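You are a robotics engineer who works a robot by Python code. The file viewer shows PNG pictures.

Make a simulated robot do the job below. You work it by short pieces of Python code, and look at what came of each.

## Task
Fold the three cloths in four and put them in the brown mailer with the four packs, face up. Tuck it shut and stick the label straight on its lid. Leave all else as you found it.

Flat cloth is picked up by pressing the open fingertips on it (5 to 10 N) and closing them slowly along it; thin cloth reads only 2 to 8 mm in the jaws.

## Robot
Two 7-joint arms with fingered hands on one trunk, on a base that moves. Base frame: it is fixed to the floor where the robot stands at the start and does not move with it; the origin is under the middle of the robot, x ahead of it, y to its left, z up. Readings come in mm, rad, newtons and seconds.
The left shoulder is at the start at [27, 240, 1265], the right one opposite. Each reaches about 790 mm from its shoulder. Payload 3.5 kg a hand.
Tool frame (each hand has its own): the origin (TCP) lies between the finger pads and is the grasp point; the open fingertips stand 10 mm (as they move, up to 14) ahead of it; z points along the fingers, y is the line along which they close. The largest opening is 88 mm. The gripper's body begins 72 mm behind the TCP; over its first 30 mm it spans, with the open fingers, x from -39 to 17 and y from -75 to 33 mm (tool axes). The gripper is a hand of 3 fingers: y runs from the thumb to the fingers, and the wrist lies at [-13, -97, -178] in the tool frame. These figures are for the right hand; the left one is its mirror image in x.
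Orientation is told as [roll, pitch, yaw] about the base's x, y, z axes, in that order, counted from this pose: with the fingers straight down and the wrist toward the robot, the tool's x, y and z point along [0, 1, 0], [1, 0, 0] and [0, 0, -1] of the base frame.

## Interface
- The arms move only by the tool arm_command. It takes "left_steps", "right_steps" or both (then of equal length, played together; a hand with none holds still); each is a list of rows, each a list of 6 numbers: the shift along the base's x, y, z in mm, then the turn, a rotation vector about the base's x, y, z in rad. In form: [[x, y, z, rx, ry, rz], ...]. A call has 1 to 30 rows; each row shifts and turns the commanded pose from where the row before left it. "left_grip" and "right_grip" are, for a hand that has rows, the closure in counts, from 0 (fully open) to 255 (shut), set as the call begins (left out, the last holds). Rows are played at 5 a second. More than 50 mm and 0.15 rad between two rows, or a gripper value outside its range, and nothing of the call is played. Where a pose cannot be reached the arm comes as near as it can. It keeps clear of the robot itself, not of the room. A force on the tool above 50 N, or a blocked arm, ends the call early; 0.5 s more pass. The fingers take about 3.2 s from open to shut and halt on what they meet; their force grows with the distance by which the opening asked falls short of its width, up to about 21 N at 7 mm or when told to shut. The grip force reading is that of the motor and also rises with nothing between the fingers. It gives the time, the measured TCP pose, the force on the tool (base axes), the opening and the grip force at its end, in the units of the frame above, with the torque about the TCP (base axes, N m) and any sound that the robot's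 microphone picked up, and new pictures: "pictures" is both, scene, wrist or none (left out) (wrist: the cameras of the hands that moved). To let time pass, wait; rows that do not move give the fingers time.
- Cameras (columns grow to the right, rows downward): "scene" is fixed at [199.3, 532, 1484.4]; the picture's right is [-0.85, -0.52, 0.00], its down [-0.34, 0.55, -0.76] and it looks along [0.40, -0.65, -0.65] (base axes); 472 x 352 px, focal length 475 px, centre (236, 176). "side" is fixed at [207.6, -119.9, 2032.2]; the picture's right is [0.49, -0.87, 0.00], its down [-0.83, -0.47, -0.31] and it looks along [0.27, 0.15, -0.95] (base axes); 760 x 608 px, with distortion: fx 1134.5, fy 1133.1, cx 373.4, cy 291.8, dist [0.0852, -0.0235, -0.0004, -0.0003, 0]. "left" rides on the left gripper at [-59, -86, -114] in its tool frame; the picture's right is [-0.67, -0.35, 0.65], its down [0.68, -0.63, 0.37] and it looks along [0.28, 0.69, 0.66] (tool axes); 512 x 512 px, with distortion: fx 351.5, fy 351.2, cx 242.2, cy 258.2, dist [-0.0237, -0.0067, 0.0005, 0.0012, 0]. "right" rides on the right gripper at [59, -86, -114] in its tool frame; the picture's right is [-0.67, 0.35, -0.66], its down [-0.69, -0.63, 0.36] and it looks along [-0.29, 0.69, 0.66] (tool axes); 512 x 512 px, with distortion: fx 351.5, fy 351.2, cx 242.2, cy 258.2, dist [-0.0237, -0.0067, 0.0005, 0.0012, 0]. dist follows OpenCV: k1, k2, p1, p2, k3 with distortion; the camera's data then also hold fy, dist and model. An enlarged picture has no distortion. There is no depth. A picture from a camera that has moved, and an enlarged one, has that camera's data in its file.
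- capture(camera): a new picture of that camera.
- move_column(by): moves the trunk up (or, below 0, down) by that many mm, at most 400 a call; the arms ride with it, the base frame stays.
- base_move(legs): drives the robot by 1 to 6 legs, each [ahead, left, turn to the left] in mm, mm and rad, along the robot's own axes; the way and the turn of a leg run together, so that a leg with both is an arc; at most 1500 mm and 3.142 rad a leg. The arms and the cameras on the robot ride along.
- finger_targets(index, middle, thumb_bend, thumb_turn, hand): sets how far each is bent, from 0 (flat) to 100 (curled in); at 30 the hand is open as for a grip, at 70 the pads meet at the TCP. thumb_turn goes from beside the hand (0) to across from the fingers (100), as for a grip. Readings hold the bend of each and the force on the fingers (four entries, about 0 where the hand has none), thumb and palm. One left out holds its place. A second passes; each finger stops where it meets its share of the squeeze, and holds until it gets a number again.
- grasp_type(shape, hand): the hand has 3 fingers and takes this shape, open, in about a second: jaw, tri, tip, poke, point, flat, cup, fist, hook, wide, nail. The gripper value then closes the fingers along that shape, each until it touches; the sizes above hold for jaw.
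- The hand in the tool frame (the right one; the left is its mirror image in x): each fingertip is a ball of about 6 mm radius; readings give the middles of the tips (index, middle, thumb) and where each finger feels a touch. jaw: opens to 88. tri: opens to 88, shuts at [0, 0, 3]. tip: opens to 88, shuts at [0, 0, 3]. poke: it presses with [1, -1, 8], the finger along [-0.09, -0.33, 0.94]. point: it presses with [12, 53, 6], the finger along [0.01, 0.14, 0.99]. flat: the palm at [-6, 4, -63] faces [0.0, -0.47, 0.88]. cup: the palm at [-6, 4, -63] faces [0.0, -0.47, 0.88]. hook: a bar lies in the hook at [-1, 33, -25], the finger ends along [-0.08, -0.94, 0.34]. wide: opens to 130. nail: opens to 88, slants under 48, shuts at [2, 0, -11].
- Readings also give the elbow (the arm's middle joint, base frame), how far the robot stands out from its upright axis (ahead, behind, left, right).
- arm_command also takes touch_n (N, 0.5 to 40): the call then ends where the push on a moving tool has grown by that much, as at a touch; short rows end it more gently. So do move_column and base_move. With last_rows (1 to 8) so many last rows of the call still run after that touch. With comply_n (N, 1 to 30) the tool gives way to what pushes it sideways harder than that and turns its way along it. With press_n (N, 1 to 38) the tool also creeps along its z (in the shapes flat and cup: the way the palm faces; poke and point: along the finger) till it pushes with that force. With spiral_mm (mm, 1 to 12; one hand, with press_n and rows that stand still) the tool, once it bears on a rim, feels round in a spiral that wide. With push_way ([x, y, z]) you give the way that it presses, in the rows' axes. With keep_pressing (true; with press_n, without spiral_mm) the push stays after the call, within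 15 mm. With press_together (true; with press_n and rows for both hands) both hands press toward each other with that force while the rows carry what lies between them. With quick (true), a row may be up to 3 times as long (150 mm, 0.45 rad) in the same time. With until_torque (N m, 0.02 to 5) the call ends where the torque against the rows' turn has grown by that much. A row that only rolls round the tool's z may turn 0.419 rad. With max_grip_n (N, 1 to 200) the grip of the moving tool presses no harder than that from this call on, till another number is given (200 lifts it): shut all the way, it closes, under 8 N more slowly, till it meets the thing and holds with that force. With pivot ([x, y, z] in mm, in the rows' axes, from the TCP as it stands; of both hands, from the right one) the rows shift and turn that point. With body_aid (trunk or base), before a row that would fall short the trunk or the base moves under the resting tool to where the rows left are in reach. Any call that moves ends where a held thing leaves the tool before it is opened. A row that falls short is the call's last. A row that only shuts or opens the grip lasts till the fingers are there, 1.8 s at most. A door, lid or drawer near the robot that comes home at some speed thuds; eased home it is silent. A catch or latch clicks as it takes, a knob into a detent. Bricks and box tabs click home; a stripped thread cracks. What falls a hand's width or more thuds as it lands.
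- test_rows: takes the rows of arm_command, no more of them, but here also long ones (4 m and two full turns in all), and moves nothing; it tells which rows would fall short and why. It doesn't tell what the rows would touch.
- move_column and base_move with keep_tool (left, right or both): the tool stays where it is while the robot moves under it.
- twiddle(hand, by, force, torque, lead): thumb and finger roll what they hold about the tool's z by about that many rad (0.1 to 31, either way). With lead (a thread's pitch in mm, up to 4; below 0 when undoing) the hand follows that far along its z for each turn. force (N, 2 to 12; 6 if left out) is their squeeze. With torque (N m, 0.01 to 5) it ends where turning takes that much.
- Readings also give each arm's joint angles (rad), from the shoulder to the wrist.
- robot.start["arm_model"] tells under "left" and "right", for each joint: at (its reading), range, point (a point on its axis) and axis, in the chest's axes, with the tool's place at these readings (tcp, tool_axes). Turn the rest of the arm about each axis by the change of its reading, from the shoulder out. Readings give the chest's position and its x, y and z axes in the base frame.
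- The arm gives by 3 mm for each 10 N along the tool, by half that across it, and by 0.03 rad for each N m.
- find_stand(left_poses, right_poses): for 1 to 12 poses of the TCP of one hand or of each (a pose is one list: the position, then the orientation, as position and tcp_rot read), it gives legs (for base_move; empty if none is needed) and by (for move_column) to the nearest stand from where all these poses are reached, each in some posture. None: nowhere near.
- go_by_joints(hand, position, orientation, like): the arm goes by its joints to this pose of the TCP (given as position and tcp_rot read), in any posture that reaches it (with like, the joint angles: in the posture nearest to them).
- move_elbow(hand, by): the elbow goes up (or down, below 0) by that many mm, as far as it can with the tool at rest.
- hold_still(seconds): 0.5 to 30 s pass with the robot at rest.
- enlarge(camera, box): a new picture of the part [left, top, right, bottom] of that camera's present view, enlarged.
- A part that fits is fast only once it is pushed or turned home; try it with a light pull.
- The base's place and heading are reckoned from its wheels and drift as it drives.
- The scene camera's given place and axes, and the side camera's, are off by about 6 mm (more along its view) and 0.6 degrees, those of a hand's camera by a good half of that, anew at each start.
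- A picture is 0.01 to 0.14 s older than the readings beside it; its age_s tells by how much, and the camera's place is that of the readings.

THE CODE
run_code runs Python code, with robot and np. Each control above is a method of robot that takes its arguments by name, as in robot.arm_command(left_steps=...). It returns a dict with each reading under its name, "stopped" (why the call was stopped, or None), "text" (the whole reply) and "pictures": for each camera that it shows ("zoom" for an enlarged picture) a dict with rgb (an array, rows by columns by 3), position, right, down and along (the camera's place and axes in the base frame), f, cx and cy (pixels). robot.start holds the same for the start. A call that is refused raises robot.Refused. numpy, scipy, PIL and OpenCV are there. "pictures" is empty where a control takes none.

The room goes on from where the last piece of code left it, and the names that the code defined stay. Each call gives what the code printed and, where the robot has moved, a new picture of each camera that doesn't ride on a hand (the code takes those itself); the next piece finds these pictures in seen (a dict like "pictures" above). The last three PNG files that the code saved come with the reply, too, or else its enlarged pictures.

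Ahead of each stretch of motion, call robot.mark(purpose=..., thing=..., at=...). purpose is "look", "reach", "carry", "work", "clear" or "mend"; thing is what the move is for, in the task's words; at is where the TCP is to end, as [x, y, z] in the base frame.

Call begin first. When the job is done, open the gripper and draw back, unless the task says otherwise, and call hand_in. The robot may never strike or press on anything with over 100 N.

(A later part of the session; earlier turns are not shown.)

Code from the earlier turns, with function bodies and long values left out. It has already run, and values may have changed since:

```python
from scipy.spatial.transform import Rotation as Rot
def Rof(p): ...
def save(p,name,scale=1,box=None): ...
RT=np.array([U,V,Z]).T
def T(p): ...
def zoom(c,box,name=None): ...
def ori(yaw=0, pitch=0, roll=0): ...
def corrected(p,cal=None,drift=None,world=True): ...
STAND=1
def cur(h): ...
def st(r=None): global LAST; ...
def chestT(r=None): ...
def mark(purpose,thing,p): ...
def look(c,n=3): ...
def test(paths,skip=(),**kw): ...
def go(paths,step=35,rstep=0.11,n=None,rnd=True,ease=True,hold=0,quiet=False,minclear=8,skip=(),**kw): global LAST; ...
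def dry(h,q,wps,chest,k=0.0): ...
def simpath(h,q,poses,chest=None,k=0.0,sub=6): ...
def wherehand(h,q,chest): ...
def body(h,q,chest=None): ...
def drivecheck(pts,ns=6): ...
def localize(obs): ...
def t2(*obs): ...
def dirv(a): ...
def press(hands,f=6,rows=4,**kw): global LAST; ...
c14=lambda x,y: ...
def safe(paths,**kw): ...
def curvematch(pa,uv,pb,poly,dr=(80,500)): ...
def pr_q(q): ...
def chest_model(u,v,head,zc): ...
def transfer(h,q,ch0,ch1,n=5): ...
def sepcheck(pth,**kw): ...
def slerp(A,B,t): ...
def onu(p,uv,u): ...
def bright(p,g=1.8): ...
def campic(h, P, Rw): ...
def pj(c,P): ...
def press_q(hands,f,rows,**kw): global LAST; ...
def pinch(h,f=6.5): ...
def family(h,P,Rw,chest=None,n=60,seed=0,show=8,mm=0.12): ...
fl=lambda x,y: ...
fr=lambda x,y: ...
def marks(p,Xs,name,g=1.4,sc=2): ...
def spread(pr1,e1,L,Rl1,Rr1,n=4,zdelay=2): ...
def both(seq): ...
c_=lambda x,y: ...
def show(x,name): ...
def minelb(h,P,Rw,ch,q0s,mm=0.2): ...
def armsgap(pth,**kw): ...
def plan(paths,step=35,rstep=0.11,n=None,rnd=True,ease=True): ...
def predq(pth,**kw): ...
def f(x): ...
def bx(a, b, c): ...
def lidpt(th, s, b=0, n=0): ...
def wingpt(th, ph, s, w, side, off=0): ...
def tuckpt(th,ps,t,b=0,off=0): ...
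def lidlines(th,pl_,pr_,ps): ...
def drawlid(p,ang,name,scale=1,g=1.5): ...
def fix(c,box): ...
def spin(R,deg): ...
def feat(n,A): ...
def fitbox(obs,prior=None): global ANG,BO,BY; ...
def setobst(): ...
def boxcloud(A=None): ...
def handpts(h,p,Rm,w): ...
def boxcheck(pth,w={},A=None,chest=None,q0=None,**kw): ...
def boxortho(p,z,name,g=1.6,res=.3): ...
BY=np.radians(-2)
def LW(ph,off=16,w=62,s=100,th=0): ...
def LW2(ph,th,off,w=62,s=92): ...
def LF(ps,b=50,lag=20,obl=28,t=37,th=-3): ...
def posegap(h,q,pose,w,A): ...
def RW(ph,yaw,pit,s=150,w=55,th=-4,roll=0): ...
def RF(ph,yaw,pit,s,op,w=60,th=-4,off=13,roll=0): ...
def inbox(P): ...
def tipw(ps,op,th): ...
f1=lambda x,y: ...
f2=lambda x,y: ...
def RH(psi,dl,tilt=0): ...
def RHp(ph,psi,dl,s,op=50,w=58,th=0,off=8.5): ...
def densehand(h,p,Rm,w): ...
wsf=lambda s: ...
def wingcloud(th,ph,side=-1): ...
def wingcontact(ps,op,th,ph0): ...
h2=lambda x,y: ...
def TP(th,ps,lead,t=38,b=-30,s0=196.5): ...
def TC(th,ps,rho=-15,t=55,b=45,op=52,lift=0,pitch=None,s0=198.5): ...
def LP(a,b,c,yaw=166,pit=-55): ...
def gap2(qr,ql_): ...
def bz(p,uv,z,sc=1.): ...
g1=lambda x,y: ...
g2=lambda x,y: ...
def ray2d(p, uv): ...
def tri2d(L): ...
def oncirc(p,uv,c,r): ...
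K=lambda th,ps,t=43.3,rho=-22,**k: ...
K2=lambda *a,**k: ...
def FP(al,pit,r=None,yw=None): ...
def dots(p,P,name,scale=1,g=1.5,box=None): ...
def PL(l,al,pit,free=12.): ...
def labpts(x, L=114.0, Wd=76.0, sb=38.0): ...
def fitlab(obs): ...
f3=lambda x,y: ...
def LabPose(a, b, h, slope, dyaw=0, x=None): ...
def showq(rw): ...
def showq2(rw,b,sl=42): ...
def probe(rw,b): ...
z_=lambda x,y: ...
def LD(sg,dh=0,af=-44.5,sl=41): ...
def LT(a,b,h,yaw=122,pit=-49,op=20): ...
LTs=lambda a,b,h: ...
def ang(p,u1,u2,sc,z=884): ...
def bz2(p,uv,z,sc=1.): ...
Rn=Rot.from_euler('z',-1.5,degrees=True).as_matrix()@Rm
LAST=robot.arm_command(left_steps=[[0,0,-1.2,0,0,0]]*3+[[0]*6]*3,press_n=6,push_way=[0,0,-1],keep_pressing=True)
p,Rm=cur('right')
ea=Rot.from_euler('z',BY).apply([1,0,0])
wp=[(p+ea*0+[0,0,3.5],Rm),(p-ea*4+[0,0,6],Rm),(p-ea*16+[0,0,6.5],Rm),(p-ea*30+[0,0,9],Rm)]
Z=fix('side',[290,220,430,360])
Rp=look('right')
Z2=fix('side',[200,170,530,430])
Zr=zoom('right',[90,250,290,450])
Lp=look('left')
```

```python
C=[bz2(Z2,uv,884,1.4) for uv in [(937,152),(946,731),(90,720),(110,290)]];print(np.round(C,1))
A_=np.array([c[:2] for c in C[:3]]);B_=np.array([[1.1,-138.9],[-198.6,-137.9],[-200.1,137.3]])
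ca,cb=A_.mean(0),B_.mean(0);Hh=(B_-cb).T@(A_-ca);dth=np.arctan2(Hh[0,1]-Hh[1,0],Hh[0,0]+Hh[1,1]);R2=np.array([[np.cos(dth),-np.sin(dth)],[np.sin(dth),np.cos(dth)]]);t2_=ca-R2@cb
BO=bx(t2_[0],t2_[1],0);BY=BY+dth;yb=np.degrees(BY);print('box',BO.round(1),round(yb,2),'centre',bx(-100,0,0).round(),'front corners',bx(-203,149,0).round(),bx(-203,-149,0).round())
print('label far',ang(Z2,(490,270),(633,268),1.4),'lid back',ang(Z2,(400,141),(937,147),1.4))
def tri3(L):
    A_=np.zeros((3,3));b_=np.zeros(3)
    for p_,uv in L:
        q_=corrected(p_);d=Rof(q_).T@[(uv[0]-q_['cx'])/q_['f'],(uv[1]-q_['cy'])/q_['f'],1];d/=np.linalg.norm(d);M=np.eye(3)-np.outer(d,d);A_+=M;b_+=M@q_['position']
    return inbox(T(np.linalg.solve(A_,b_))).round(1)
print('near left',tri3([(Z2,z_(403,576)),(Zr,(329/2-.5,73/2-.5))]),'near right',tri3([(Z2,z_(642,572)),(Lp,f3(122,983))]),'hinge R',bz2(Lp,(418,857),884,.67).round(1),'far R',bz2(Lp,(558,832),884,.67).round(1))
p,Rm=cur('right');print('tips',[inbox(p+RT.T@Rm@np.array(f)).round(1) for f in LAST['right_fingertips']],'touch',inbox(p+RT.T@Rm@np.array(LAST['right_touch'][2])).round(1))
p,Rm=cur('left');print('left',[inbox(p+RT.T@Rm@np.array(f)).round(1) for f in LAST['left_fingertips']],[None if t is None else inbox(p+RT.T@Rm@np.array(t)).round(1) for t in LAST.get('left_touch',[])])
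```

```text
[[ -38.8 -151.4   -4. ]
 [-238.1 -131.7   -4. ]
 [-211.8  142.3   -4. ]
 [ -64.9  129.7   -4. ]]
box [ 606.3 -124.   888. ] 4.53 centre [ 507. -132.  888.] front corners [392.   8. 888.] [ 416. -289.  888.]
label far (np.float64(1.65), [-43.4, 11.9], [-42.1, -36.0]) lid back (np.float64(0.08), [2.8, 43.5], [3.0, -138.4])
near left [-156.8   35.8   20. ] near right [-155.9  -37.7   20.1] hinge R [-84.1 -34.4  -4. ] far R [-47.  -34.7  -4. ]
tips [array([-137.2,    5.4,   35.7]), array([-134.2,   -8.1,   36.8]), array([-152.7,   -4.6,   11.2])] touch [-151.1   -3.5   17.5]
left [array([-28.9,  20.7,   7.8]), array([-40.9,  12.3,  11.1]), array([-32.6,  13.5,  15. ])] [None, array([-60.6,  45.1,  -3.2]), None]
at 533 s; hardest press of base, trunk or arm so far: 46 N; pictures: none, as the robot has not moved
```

```python
mark('work','mailer (hold it down)',cur('left')[0])
LAST=robot.arm_command(left_steps=[[0]*6]*5,press_n=14,push_way=[0,0,-1],keep_pressing=True);st()
p,Rm=cur('right');tb=np.array([-0.6,-15.2,2.0]);T0=inbox(p+RT.T@Rm@tb);print(T0)
def TH_(a,b,c,R_): return (bx(a,b,c)-RT.T@R_@tb,R_)
R1=ori(yb+4,38)
wp=[TH_(T0[0]-6,T0[1],T0[2]-2,slerp(Rm,R1,.5)),TH_(T0[0]-19,T0[1],T0[2]-1,R1)]
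mark('mend','label',wp[-1][0])
go({'right':wp},step=4,rstep=.06,touch_n=7);print(LAST.get('right_touch'))
Z2=fix('side',[200,170,530,430]);save(bright(Z2,1.5),'a.png',1.4)
Rp=look('right');save(bright(Rp,1.6),'c.png',.67)
```

```text
t 534.5 stopped None base [ 81.8 267.  -21. ] chest [  91.7  260.1 1160.2] bow 7.3 out [610.0, 250.0, 310.0, 550.0] trunk [-237.0, 218.0]
  left [ 569.9 -107.4  894.2] ypr [124.7 -52.7   0.6] F [-1.6 -0.9 12.5] w 0.7 gf 2.8 ff [0.0, 11.4, 0.1, 0.0, 0.0, 0.0] elb [ 420.2  225.  1126. ] q [1.66, -0.12, -1.35, 0.53, 1.81, -1.37, -2.36]
  right [ 460.4 -137.6  912.8] ypr [19.7 57.  -8. ] F [ 5.4 -1.2  1.6] w 17.5 gf 0.0 ff [0.1, 0.1, 0.0, 0.0, 0.4, 0.1] elb [ -20.3 -195.8  958. ] q [0.07, 0.88, -0.26, 1.92, -0.22, 0.2, 0.86]
  >> left joints allow a turn about the tool's z of: [0.349, -4.363] | hardest press of base, trunk or arm so far: 46 N | stops so far: 2
[-152.7   -4.6   11. ]
t 537.1 stopped None base [ 81.9 267.1 -21. ] chest [  91.5  260.6 1160.6] bow 7.3 out [610.0, 250.0, 320.0, 590.0] trunk [-237.0, 218.0]
  left [ 570.1 -107.   893.9] ypr [124.6 -52.7   0.6] F [-2.1 -0.2 13.2] w 1.7 gf 2.9 ff [0.0, 12.2, 0.0, 0.0, 0.1, 0.1] elb [ 418.8  224.5 1126. ] q [1.66, -0.12, -1.34, 0.52, 1.8, -1.37, -2.37]
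  right [ 446.8 -140.   909.6] ypr [ 8.5 38.  -0. ] F [ 3.9 -0.1 -0.2] w 16.8 gf 0.0 ff [0.0, 0.1, 0.0, 0.0, 0.0, 0.0] elb [  -6.2 -254.9 1049. ] q [0.22, 1.24, -0.49, 2.11, 0.07, -0.28, 1.2]
  >> right joints allow a turn about the tool's z of: [2.094, -4.363] | hardest press of base, trunk or arm so far: 46 N | stops so far: 2
None
at 537 s; hardest press of base, trunk or arm so far: 46 N; pictures: scene, side, a.png, c.png
```

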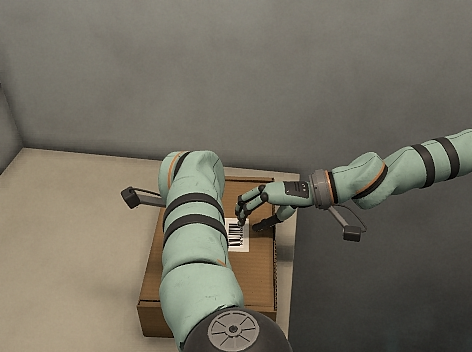

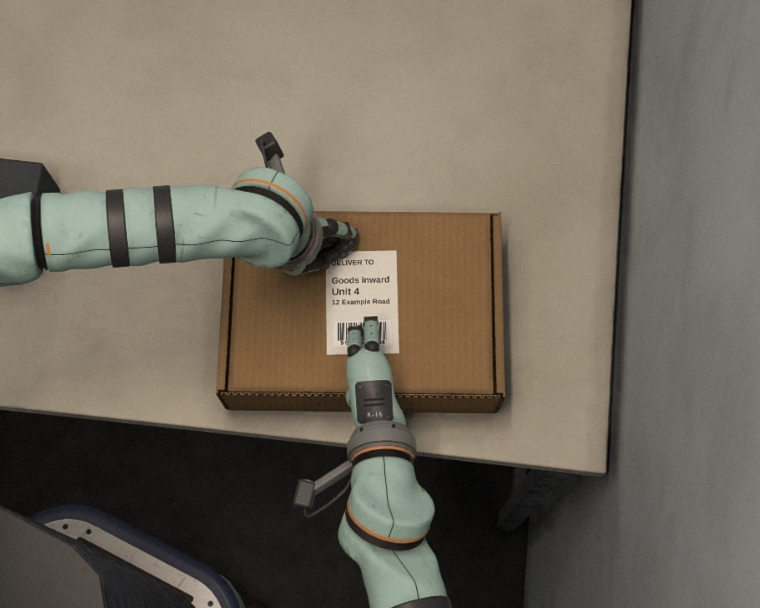

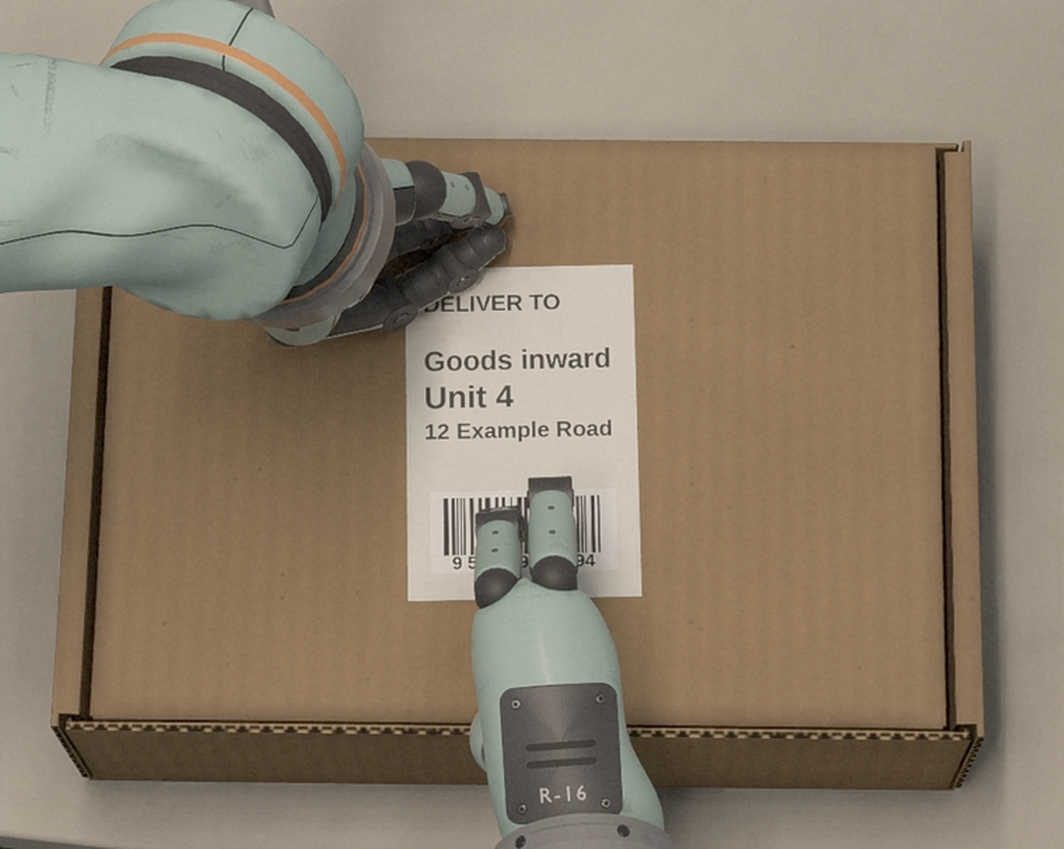

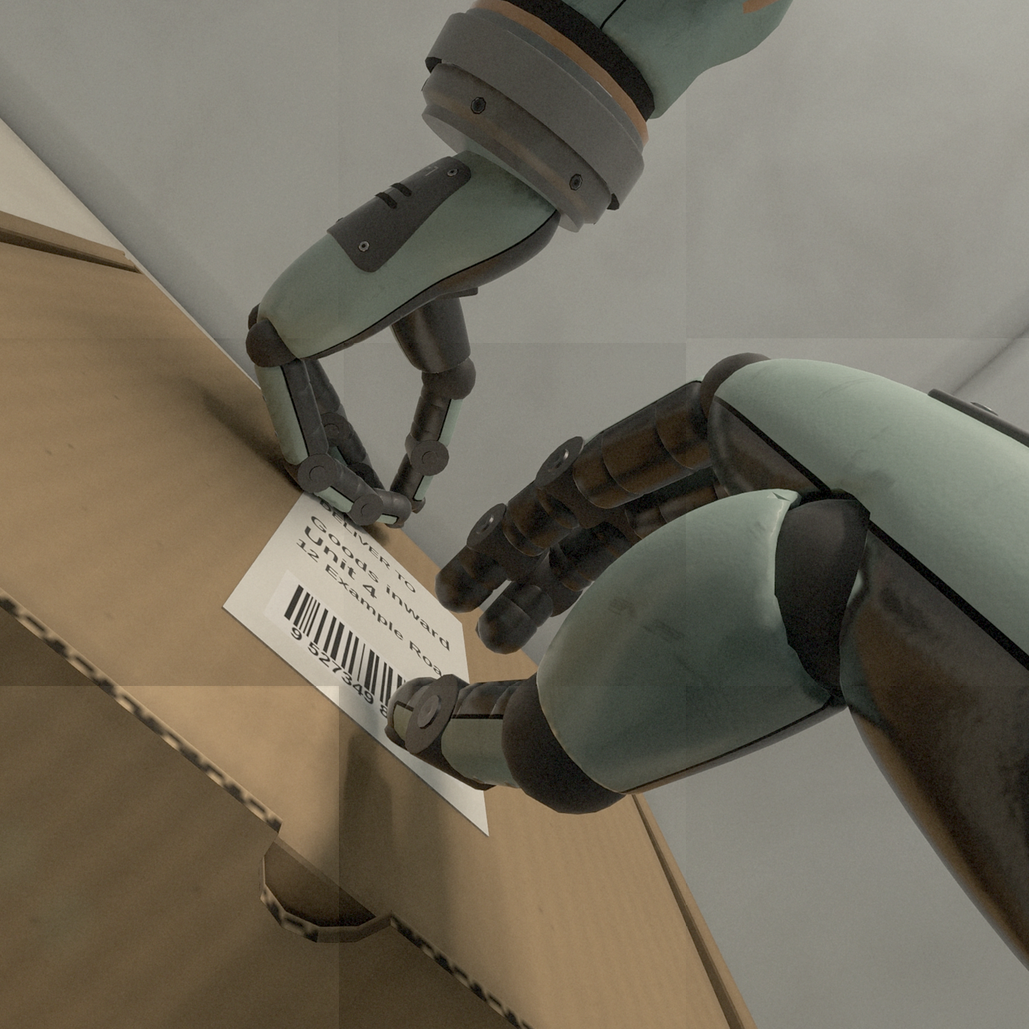

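```python
fc=np.array([-1.8,15.2,3.]);RWp=ori(yb,-8)
def WPt(a,b,h,R_=None):
    R_=RWp if R_ is None else R_;return (bx(a,b,-4+6.5+h)-RT.T@R_@fc,R_)
app=[WPt(-120,-12,30,ori(yb+2,20)),WPt(-72,-21,16,ori(yb,-3)),WPt(-64,-22,2)]
stroke=[WPt(-105,-22,0),WPt(-149,-22,0),WPt(-149,19,0),WPt(-110,19,0)]
pl,Rl_=cur('left');LS=body('left',LAST['left_joint angles'])+densehand('left',pl,Rl_,0)
q=LAST['right_joint angles'];o=simpath('right',q,app+stroke)
for i,ps in enumerate(app+stroke):
    RS=densehand('right',*ps,17)+body('right',o[6*i+5][0])
    print(ps[0].round(),min((round(np.linalg.norm(a[0]-b[0])-a[1]-b[1]),a[2],b[2]) for a in RS for b in LS),o[6*i+5][0].round(2),o[6*i+5][1][3].round())
test({'right':app+stroke},step=14,rstep=.1)
```

```text
[ 472. -145.  918.] (51, 'mcp', 'wrist') [ 0.8  1.4 -1.   2.1  0.7 -0.5  1.1] [  70. -282. 1136.]
[ 521. -150.  910.] (25, 'dip+0.50', 'tip2+0.25') [ 1.3  1.2 -1.3  1.7  1.5 -0.9  0.8] [ 172. -262. 1163.]
[ 530. -150.  898.] (18, 'cam', 'wrist') [ 1.4  1.1 -1.4  1.6  1.6 -1.   0.7] [ 194. -252. 1158.]
[ 489. -154.  896.] (39, 'pip+0.00', 'tip2+0.00') [ 1.3  1.2 -1.4  1.8  1.5 -1.   0.8] [ 160. -267. 1166.]
[ 445. -157.  896.] (62, 'palm', 'wrist') [ 1.3  1.4 -1.4  1.9  1.5 -0.9  0.8] [ 122. -277. 1176.]
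[ 442. -116.  896.] (35, 'mcp', 'palm') [ 1.3  1.3 -1.4  2.   1.4 -1.   1. ] [ 136. -274. 1172.]
[ 480. -113.  896.] (11, 'palm', 'palm') [ 1.3  1.2 -1.4  1.9  1.4 -1.   0.9] [ 168. -264. 1164.]
20 rows: every row is in reach
  chk right {} elbow end [ 169.8 -263.2 1170.3] err 0.3 limits {}
  chk arms 11 ('palm', 'palm')
at 537 s; hardest press of base, trunk or arm so far: 46 N; pictures: scene, side
```

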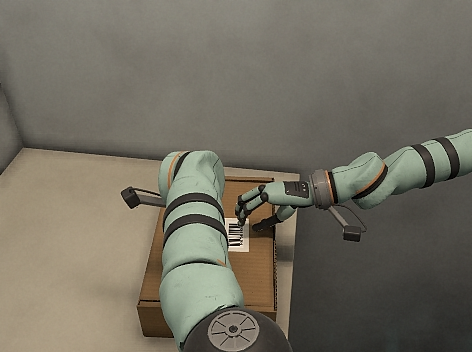

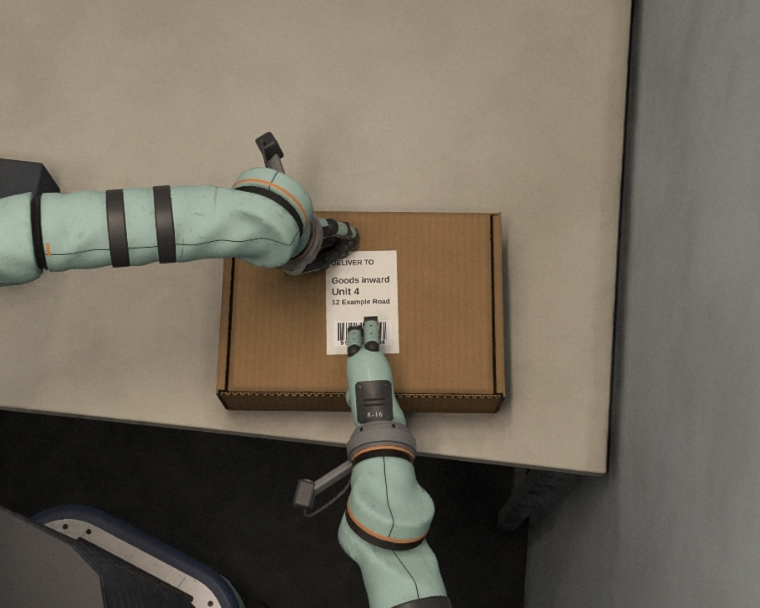

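```python
for yw in (24,34):
    RWp=ori(yw,-7)
    app=[WPt(-120,-12,30,ori(14,20)),WPt(-74,-21,16,ori(yw-3,-2)),WPt(-66,-22,2)]
    stroke=[WPt(-105,-22,0),WPt(-148,-22,0),WPt(-148,19,0),WPt(-116,19,0)]
    o=simpath('right',q,app+stroke)
    for i,ps in enumerate(app+stroke):
        RS=densehand('right',*ps,17)+body('right',o[6*i+5][0])
        print(ps[0].round(),min((round(np.linalg.norm(a[0]-b[0])-a[1]-b[1]),a[2],b[2]) for a in RS for b in LS),o[6*i+5][0].round(2),o[6*i+5][1][3].round())
    test({'right':app+stroke},step=14,rstep=.1)
```

```text
[ 472. -147.  918.] (51, 'pip+0.00', 'palm') [ 1.1  1.5 -1.3  2.   0.7 -0.3  0.9] [  81. -283. 1170.]
[ 519. -155.  910.] (22, 'pip+0.00', 'tip2+0.50') [ 1.7  1.2 -1.9  1.6  2.  -0.5 -0. ] [ 194. -246. 1232.]
[ 528. -156.  897.] (14, 'pip+0.00', 'tip2+0.00') [ 1.7  1.1 -1.9  1.5  2.1 -0.6 -0.1] [ 214. -237. 1220.]
[ 489. -159.  895.] (39, 'pip+0.00', 'tip2+0.00') [ 1.7  1.2 -2.   1.7  2.  -0.6 -0. ] [ 185. -250. 1232.]
[ 446. -162.  895.] (62, 'mcp', 'palm') [ 1.7  1.3 -2.   1.8  1.9 -0.5  0. ] [ 151. -261. 1243.]
[ 443. -121.  895.] (36, 'mcp', 'palm') [ 1.8  1.3 -2.1  1.9  1.7 -0.5  0.3] [ 167. -252. 1254.]
[ 475. -119.  895.] (14, 'mcp', 'palm') [ 1.8  1.2 -2.   1.8  1.8 -0.5  0.2] [ 192. -243. 1248.]
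20 rows: every row is in reach
  chk right {} elbow end [ 194.6 -240.2 1253.5] err 0.3 limits {}
  chk arms 15 ('palm', 'palm')
[ 472. -147.  918.] (51, 'pip+0.00', 'palm') [ 1.1  1.5 -1.3  2.   0.7 -0.3  0.9] [  81. -283. 1170.]
[ 520. -157.  910.] (21, 'pip+0.00', 'tip2+0.50') [ 1.6  1.2 -1.8  1.6  2.2 -0.7 -0.3] [ 190. -252. 1208.]
[ 529. -158.  897.] (12, 'pip+0.00', 'tip2+0.00') [ 1.6  1.1 -1.8  1.4  2.3 -0.8 -0.4] [ 213. -241. 1201.]
[ 490. -161.  895.] (40, 'pip+0.00', 'tip2+0.25') [ 1.6  1.2 -1.8  1.6  2.2 -0.7 -0.3] [ 182. -255. 1212.]
[ 447. -164.  895.] (63, 'mcp', 'palm') [ 1.6  1.4 -1.8  1.8  2.1 -0.7 -0.3] [ 146. -267. 1222.]
[ 444. -124.  895.] (37, 'palm', 'wrist') [ 1.7  1.3 -1.9  1.9  1.9 -0.6 -0.1] [ 158. -261. 1232.]
[ 476. -121.  895.] (14, 'mcp', 'palm') [ 1.7  1.2 -1.9  1.8  2.  -0.6 -0.1] [ 184. -252. 1225.]
21 rows: every row is in reach
  chk right {} elbow end [ 231.6 -199.3 1297.9] err 0.2 limits {3: np.float64(0.02)}
  chk arms 15 ('palm', 'palm')
at 537 s; hardest press of base, trunk or arm so far: 46 N; pictures: scene, side
```

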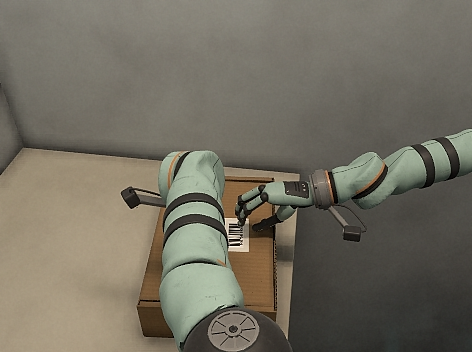

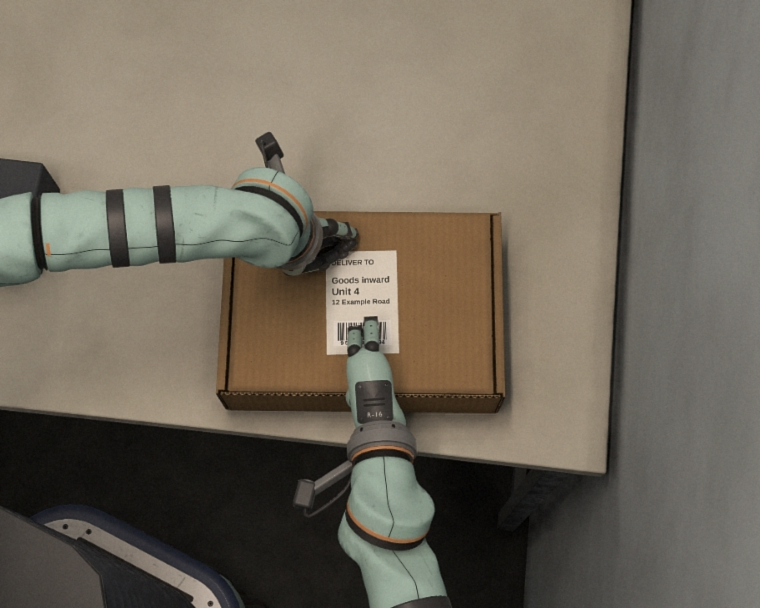

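```python
RWp=ori(16,-7)
app=[WPt(-122,-12,28,ori(11,20)),WPt(-80,-21,15,ori(15,-3)),WPt(-72,-22,1.5)]
stroke=[WPt(-110,-22,0),WPt(-150,-22,0),WPt(-150,19,0),WPt(-126,19,0)]
o=simpath('right',q,app+stroke)
print(min((round(np.linalg.norm(a[0]-b[0])-a[1]-b[1]),a[2],b[2]) for i,ps in enumerate(app+stroke) for a in densehand('right',*ps,17)+body('right',o[6*i+5][0]) for b in LS))
mark('reach','label',app[-1][0])
go({'right':app},step=14,rstep=.1,quiet=True)
LAST=robot.arm_command(right_steps=[[0]*6]*3,press_n=5,push_way=[0,0,-1]);st()
p,Rm=cur('right');print([inbox(p+RT.T@Rm@np.array(f)).round(1) for f in LAST['right_fingertips']],LAST.get('right_touch'))
```

```text
(18, 'pip+0.00', 'tip2+0.00')
t 541.3 stopped None base [ 81.9 267.1 -21. ] chest [  92.4  261.  1160. ] bow 7.3 out [610.0, 250.0, 320.0, 520.0] trunk [-237.0, 218.0]
  left [ 570.2 -107.1  893.9] ypr [124.5 -52.7   0.5] F [-1.5  0.5 13.3] w 1.3 gf 3.0 ff [0.0, 12.5, 0.0, 0.0, 0.1, 0.0] elb [ 418.8  224.5 1126. ] q [1.66, -0.12, -1.34, 0.52, 1.8, -1.37, -2.37]
  right [ 521.5 -154.1  896.1] ypr [16.2 -6.9  0.2] F [ 0.2 -2.9  4.7] w 17.5 gf 0.1 ff [2.6, 0.7, 0.0, 0.0, 0.1, 0.0] elb [ 196.  -249.1 1199. ] q [1.55, 1.17, -1.68, 1.61, 1.83, -0.73, 0.29]
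  >> right joints allow a turn about the tool's z of: [0.698, -1.571] | hardest press of base, trunk or arm so far: 46 N | stops so far: 2
[array([-74.7, -16. ,   3.4]), array([-71.9, -29.7,   3. ]), array([-101.1,  -26.3,    6.6])] [[8.1, 14.0, 9.9], [-5.8, 13.3, 9.8], None]
at 541 s; hardest press of base, trunk or arm so far: 46 N; pictures: scene, side
```

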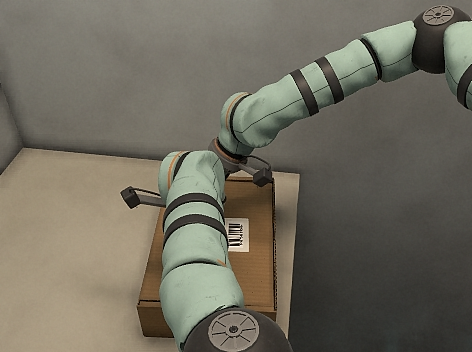

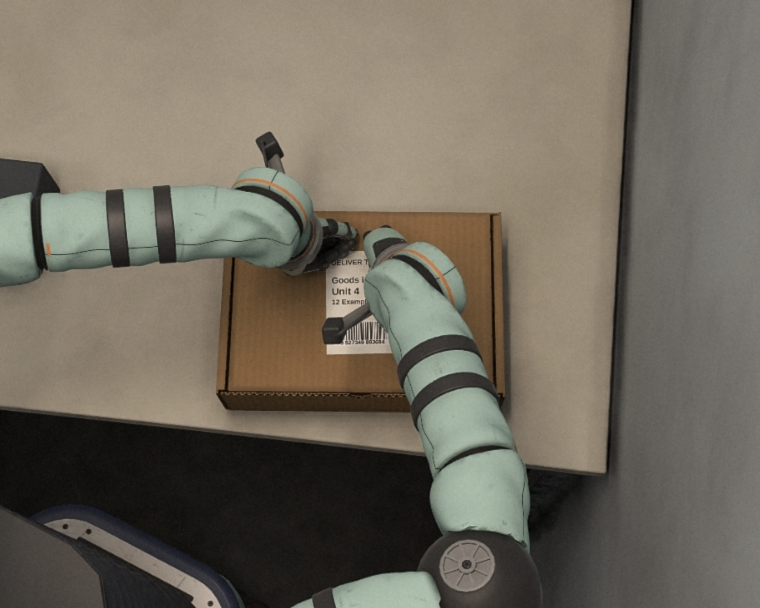

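```python
z0=cur('right')[0][2];stroke=[(np.r_[s[0][:2],z0],s[1]) for s in [WPt(-110,-22,0),WPt(-152,-22,0),WPt(-152,21,0),WPt(-126,20,0)]]
mark('work','label',stroke[-1][0])
go({'right':stroke},step=7,press_n=5.5,push_way=[0,0,-1])
p,Rm=cur('right');print([inbox(p+RT.T@Rm@np.array(f)).round(1) for f in LAST['right_fingertips']],LAST.get('right_touch'))
Z2=fix('side',[200,170,530,430]);save(bright(Z2,1.5),'a.png',1.4)
Rp=look('right');save(bright(Rp,1.4),'c.png',.67)
```

```text
t 545.9 stopped None base [ 81.9 267.1 -21. ] chest [  91.1  261.1 1160. ] bow 7.3 out [600.0, 250.0, 320.0, 540.0] trunk [-237.0, 218.0]
  left [ 570.  -106.8  893.5] ypr [124.5 -52.7   0.4] F [ 1.4 -1.9 14. ] w 1.0 gf 3.2 ff [0.0, 13.2, 0.1, 0.0, 0.0, 0.1] elb [ 418.8  224.5 1125. ] q [1.66, -0.12, -1.34, 0.52, 1.8, -1.37, -2.37]
  right [ 463.5 -116.4  894.6] ypr [16.2 -6.9  0.2] F [-4.9 -2.   7.6] w 16.5 gf 0.1 ff [7.5, 3.0, 0.0, 0.0, 0.0, 0.0] elb [ 162.3 -262.  1207. ] q [1.53, 1.29, -1.68, 1.92, 1.53, -0.73, 0.63]
  >> right joints allow a turn about the tool's z of: [1.222, -1.92] | hardest press of base, trunk or arm so far: 46 N | stops so far: 2
[array([-130.7,   25.8,    2. ]), array([-126.8,   12.2,    1.6]), array([-156. ,   15.8,    5.1])] [[6.8, 14.3, 9.4], [-7.8, 11.8, 9.6], None]
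at 546 s; hardest press of base, trunk or arm so far: 46 N; pictures: scene, side, a.png, c.png
```

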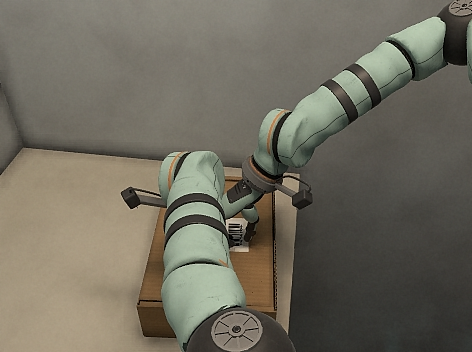

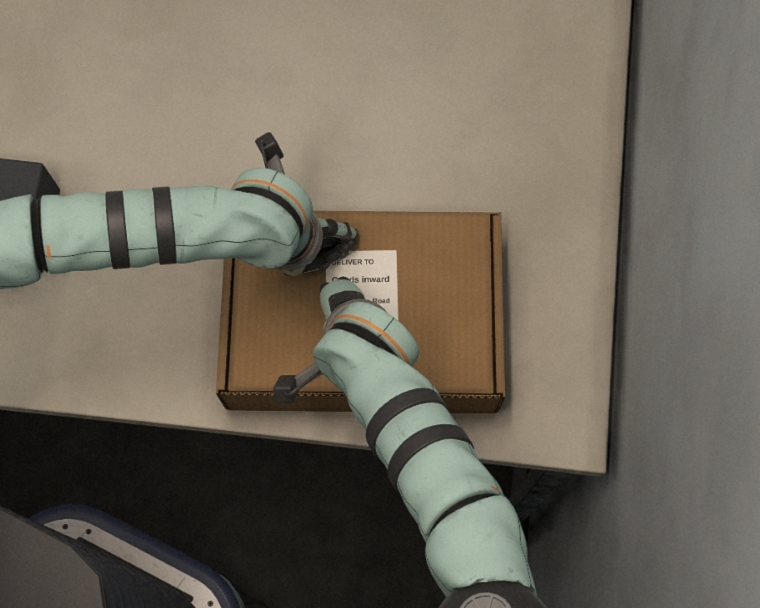

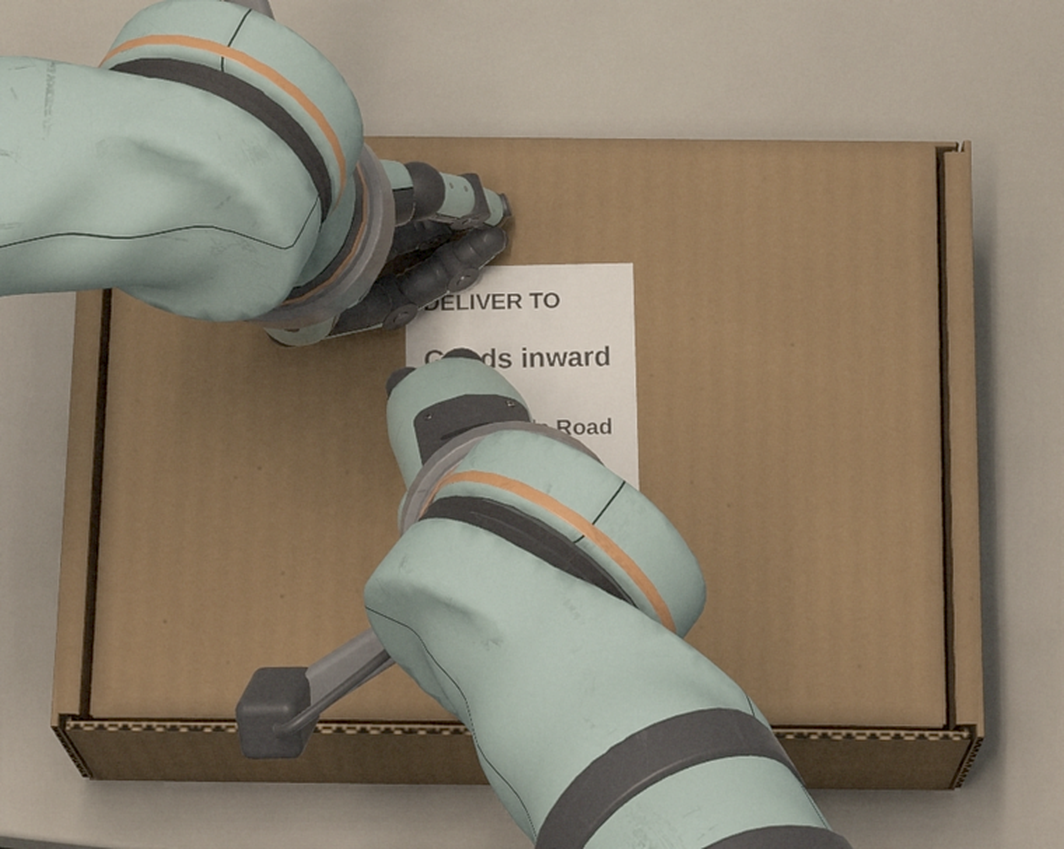

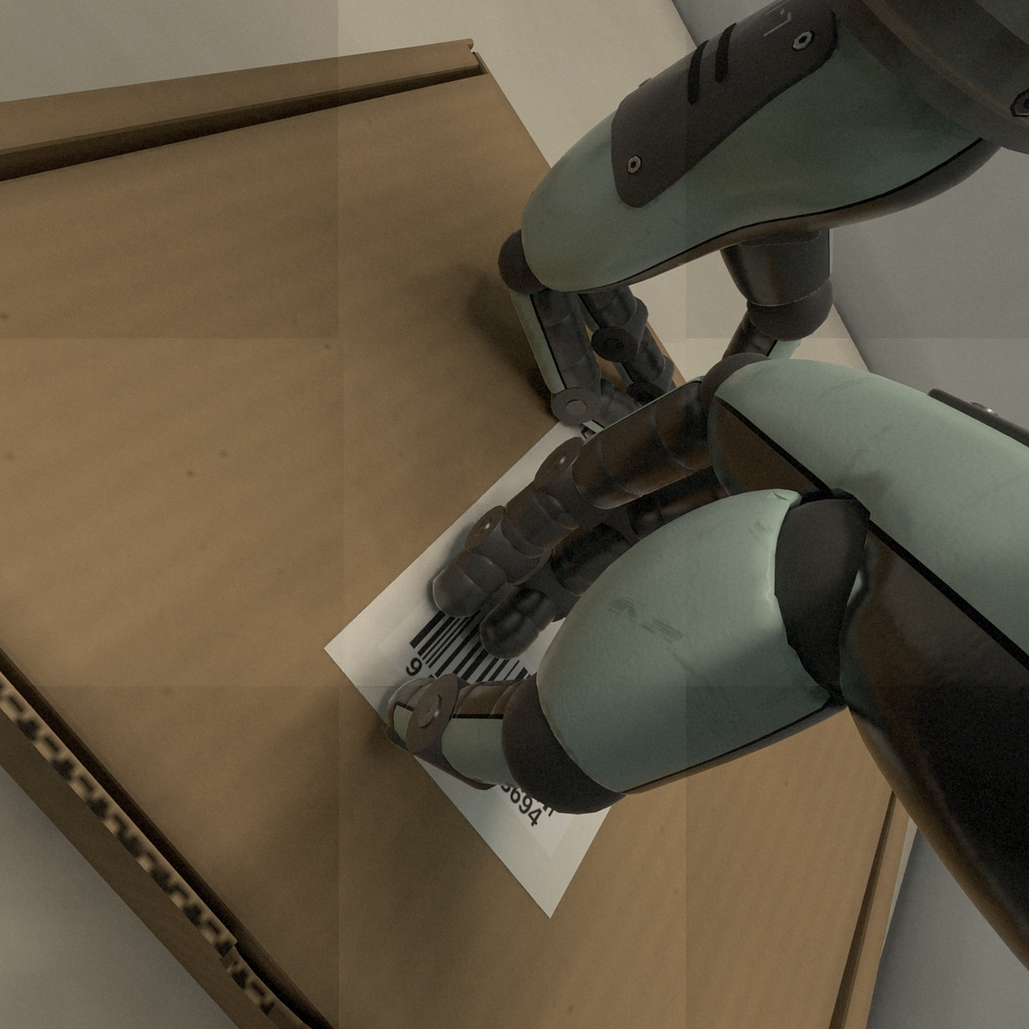

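```python
pl,Rl_=cur('left');pr,Rr=cur('right')
l1=(pl+[-3,8,32],Rl_);r1=(pr+[-8,-4,32],Rr)
lw=[(np.array([545,-20,985.]),ori(125,-55)),(np.array([505,130,1020.]),ori(126,-58))]
rw=[(np.array([415,-160,985.]),ori(10,0)),(np.array([345,-212,1015.]),ori(2,6))]
test({'left':[l1]+lw,'right':[r1]+rw},step=30)
dry('left',LAST['left_joint angles'],[l1]+lw,chestT());dry('right',LAST['right_joint angles'],[r1]+rw,chestT())
```

```text
11 rows: every row is in reach
  chk left {} elbow end [ 528.7  472.7 1230.8] err 0.3 limits {}
  chk right {} elbow end [ -45.1 -248.7 1259.9] err 0.1 limits {}
  chk arms 27 ('wrist', 'palm')
  left {} elbows [[439.0, 239.0, 1143.0], [507.0, 332.0, 1190.0], [529.0, 473.0, 1231.0]] err 0.2 lim {}
  right {} elbows [[146.0, -266.0, 1223.0], [60.0, -272.0, 1248.0], [-45.0, -249.0, 1260.0]] err 0.1 lim {}
at 546 s; hardest press of base, trunk or arm so far: 46 N; pictures: scene, side
```

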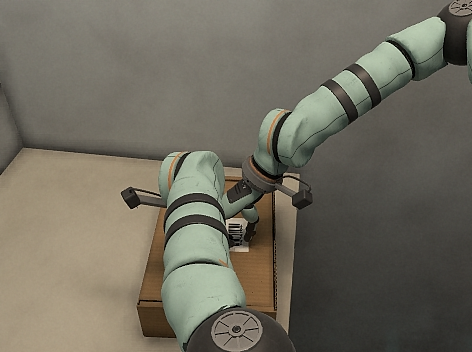

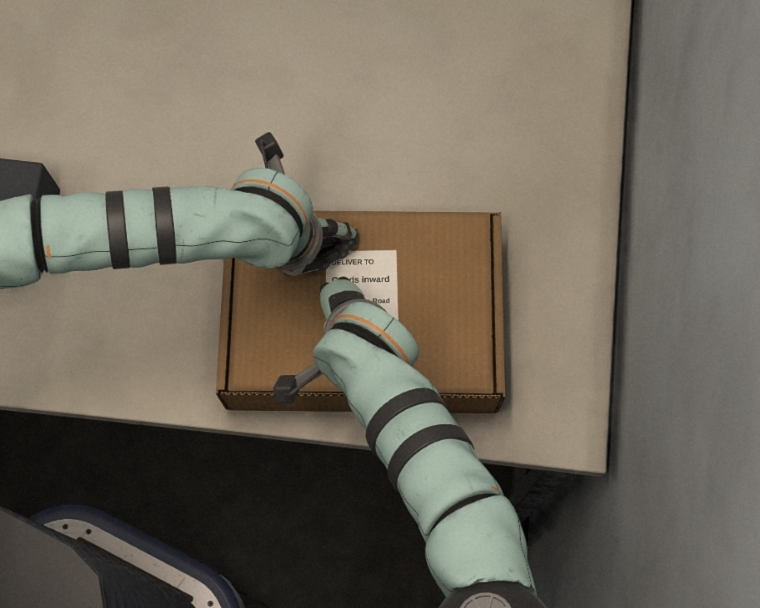

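```python
mark('clear','mailer with its label',r1[0])
go({'left':[l1],'right':[r1]},n=3,ease=False)
Rp=look('right');save(bright(Rp,1.4),'c.png',.67);Lp=look('left');save(bright(Lp,1.4),'b.png',.67)
```

```text
t 547.0 stopped None base [ 81.9 267.1 -21. ] chest [  93.8  260.  1160.7] bow 7.4 out [600.0, 250.0, 310.0, 550.0] trunk [-237.0, 218.0]
  left [568.2 -99.3 922.1] ypr [124.1 -53.2   0.1] F [0.4 0.6 1.1] w 1.0 gf 3.1 ff [0.1, 0.0, 0.0, 0.0, 0.0, 0.0] elb [ 445.8  244.6 1146. ] q [1.7, 0.0, -1.38, 0.75, 1.84, -1.4, -2.23]
  right [ 457.3 -121.2  923. ] ypr [16.2 -7.   0.2] F [ 0.4 -2.1 -1.9] w 17.8 gf 0.1 ff [0.0, 0.1, 0.0, 0.0, 0.0, 0.0] elb [ 146.3 -263.9 1224. ] q [1.58, 1.36, -1.67, 1.98, 1.62, -0.78, 0.6]
  >> left joints allow a turn about the tool's z of: [2.094, -5.061] | right joints allow a turn about the tool's z of: [1.396, -1.745] | hardest press of base, trunk or arm so far: 46 N | stops so far: 2
at 547 s; hardest press of base, trunk or arm so far: 46 N; pictures: scene, side, c.png, b.png
```

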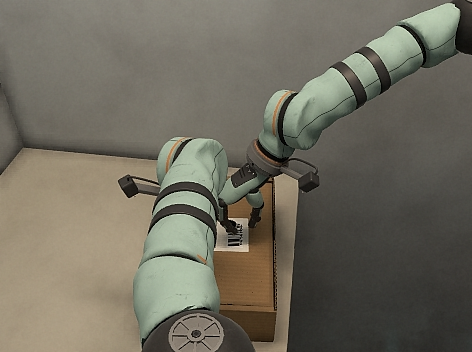

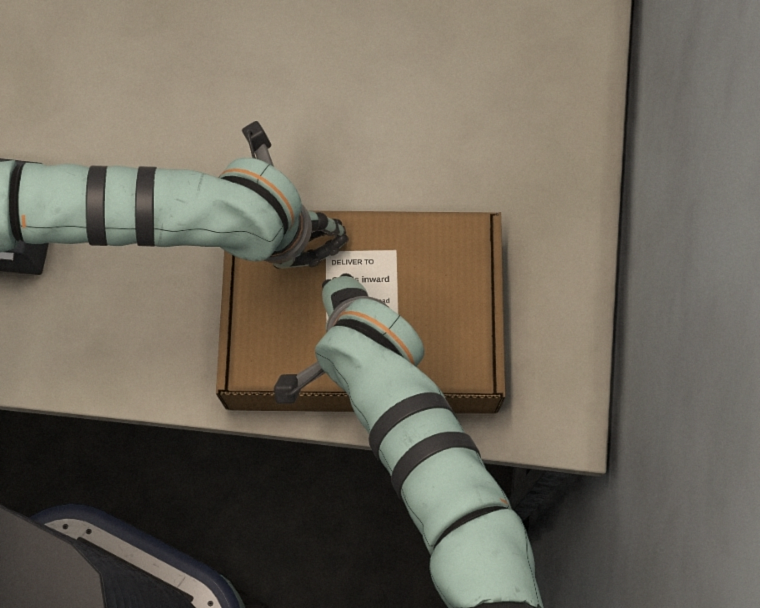

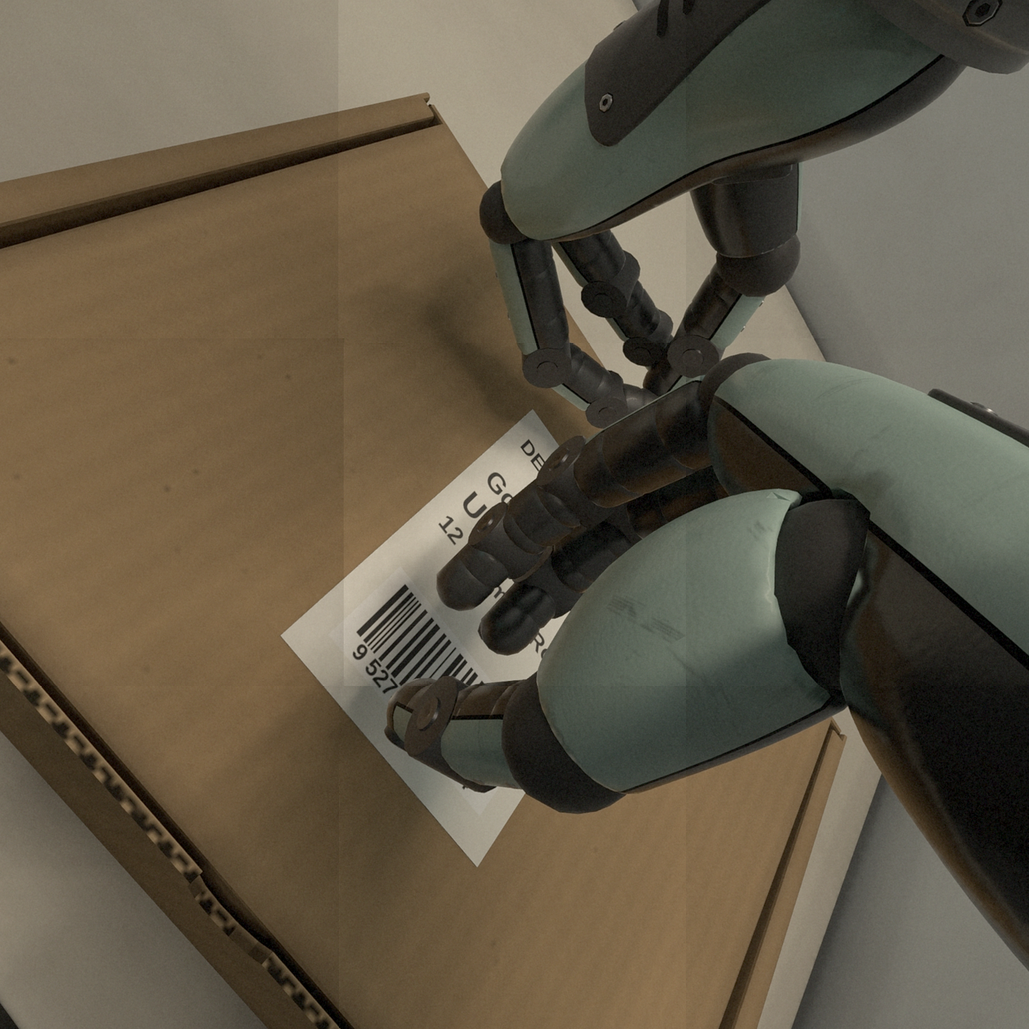

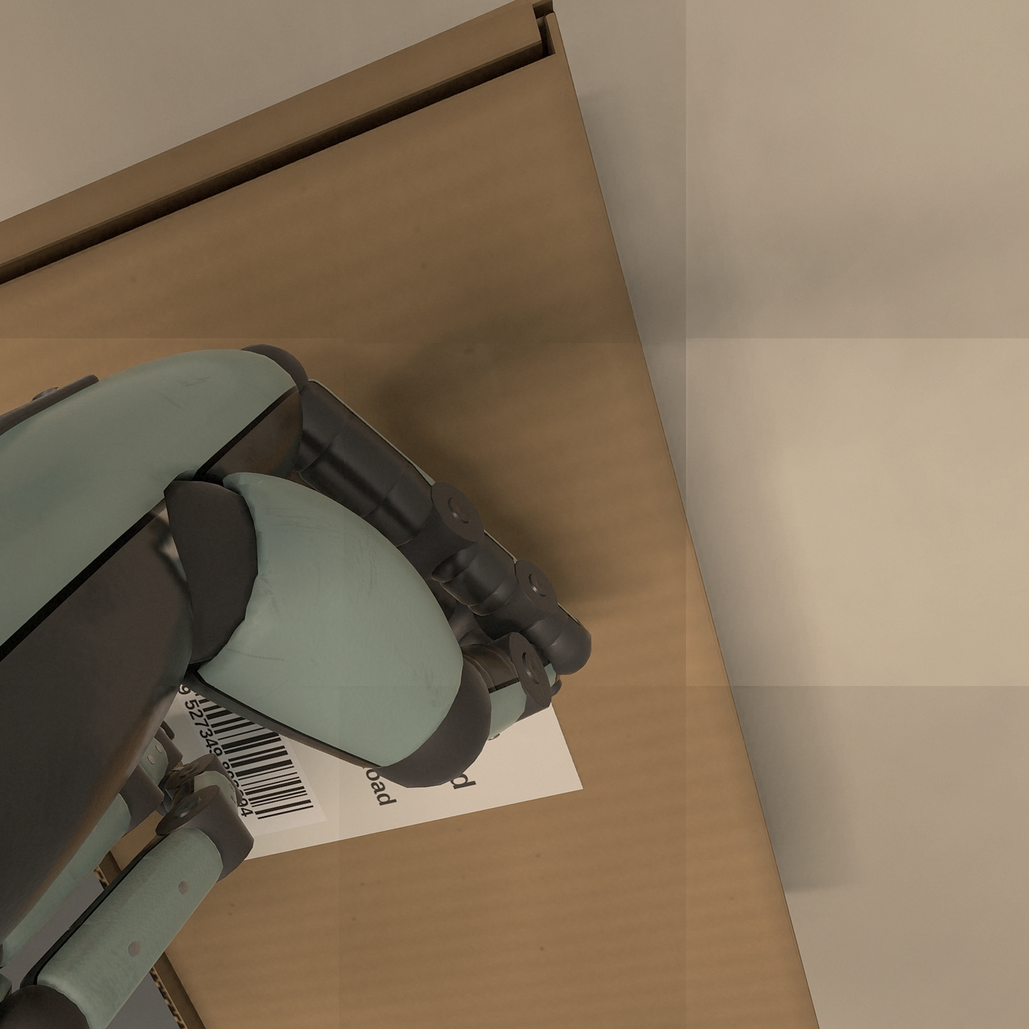

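```python
mark('clear','mailer with its label',rw[-1][0])
go({'left':lw,'right':rw},step=20,left_grip=0,right_grip=0,hold=1)
Z2=fix('side',[200,170,530,430]);save(bright(Z2,1.5),'a.png',1.4)
C1=fix('scene',[90,150,330,352]);save(bright(C1,1.5),'b.png',2)
Rp=look('right');save(bright(Rp,1.4),'c.png',.67)
```

```text
t 551.1 stopped None base [ 81.9 267.1 -21. ] chest [  93.6  260.8 1159.7] bow 7.4 out [480.0, 250.0, 410.0, 600.0] trunk [-237.0, 218.0]
  left [ 504.7  130.6 1019.9] ypr [126.  -57.7  -0.2] F [-0.2  0.2  0. ] w 82.2 gf 0.0 ff [0.0, 0.0, 0.1, 0.0, 0.0, 0.1] elb [ 528.   472.6 1244. ] q [1.79, 0.89, -1.42, 2.18, 1.82, -1.46, -1.56]
  right [ 344.3 -211.  1016. ] ypr [ 1.9  5.6 -0.1] F [ 0.8 -0.4 -0.8] w 82.2 gf 0.1 ff [0.0, 0.1, 0.1, 0.0, 0.0, 0.0] elb [ -47.2 -244.1 1262. ] q [1.57, 2.03, -1.6, 2.28, 1.72, -0.64, 0.42]
  >> left joints allow a turn about the tool's z of: [3.316, -3.316] | right joints allow a turn about the tool's z of: [0.0, 0.0] | hardest press of base, trunk or arm so far: 46 N | stops so far: 2
at 551 s; hardest press of base, trunk or arm so far: 46 N; pictures: scene, side, a.png, b.png, c.png
```

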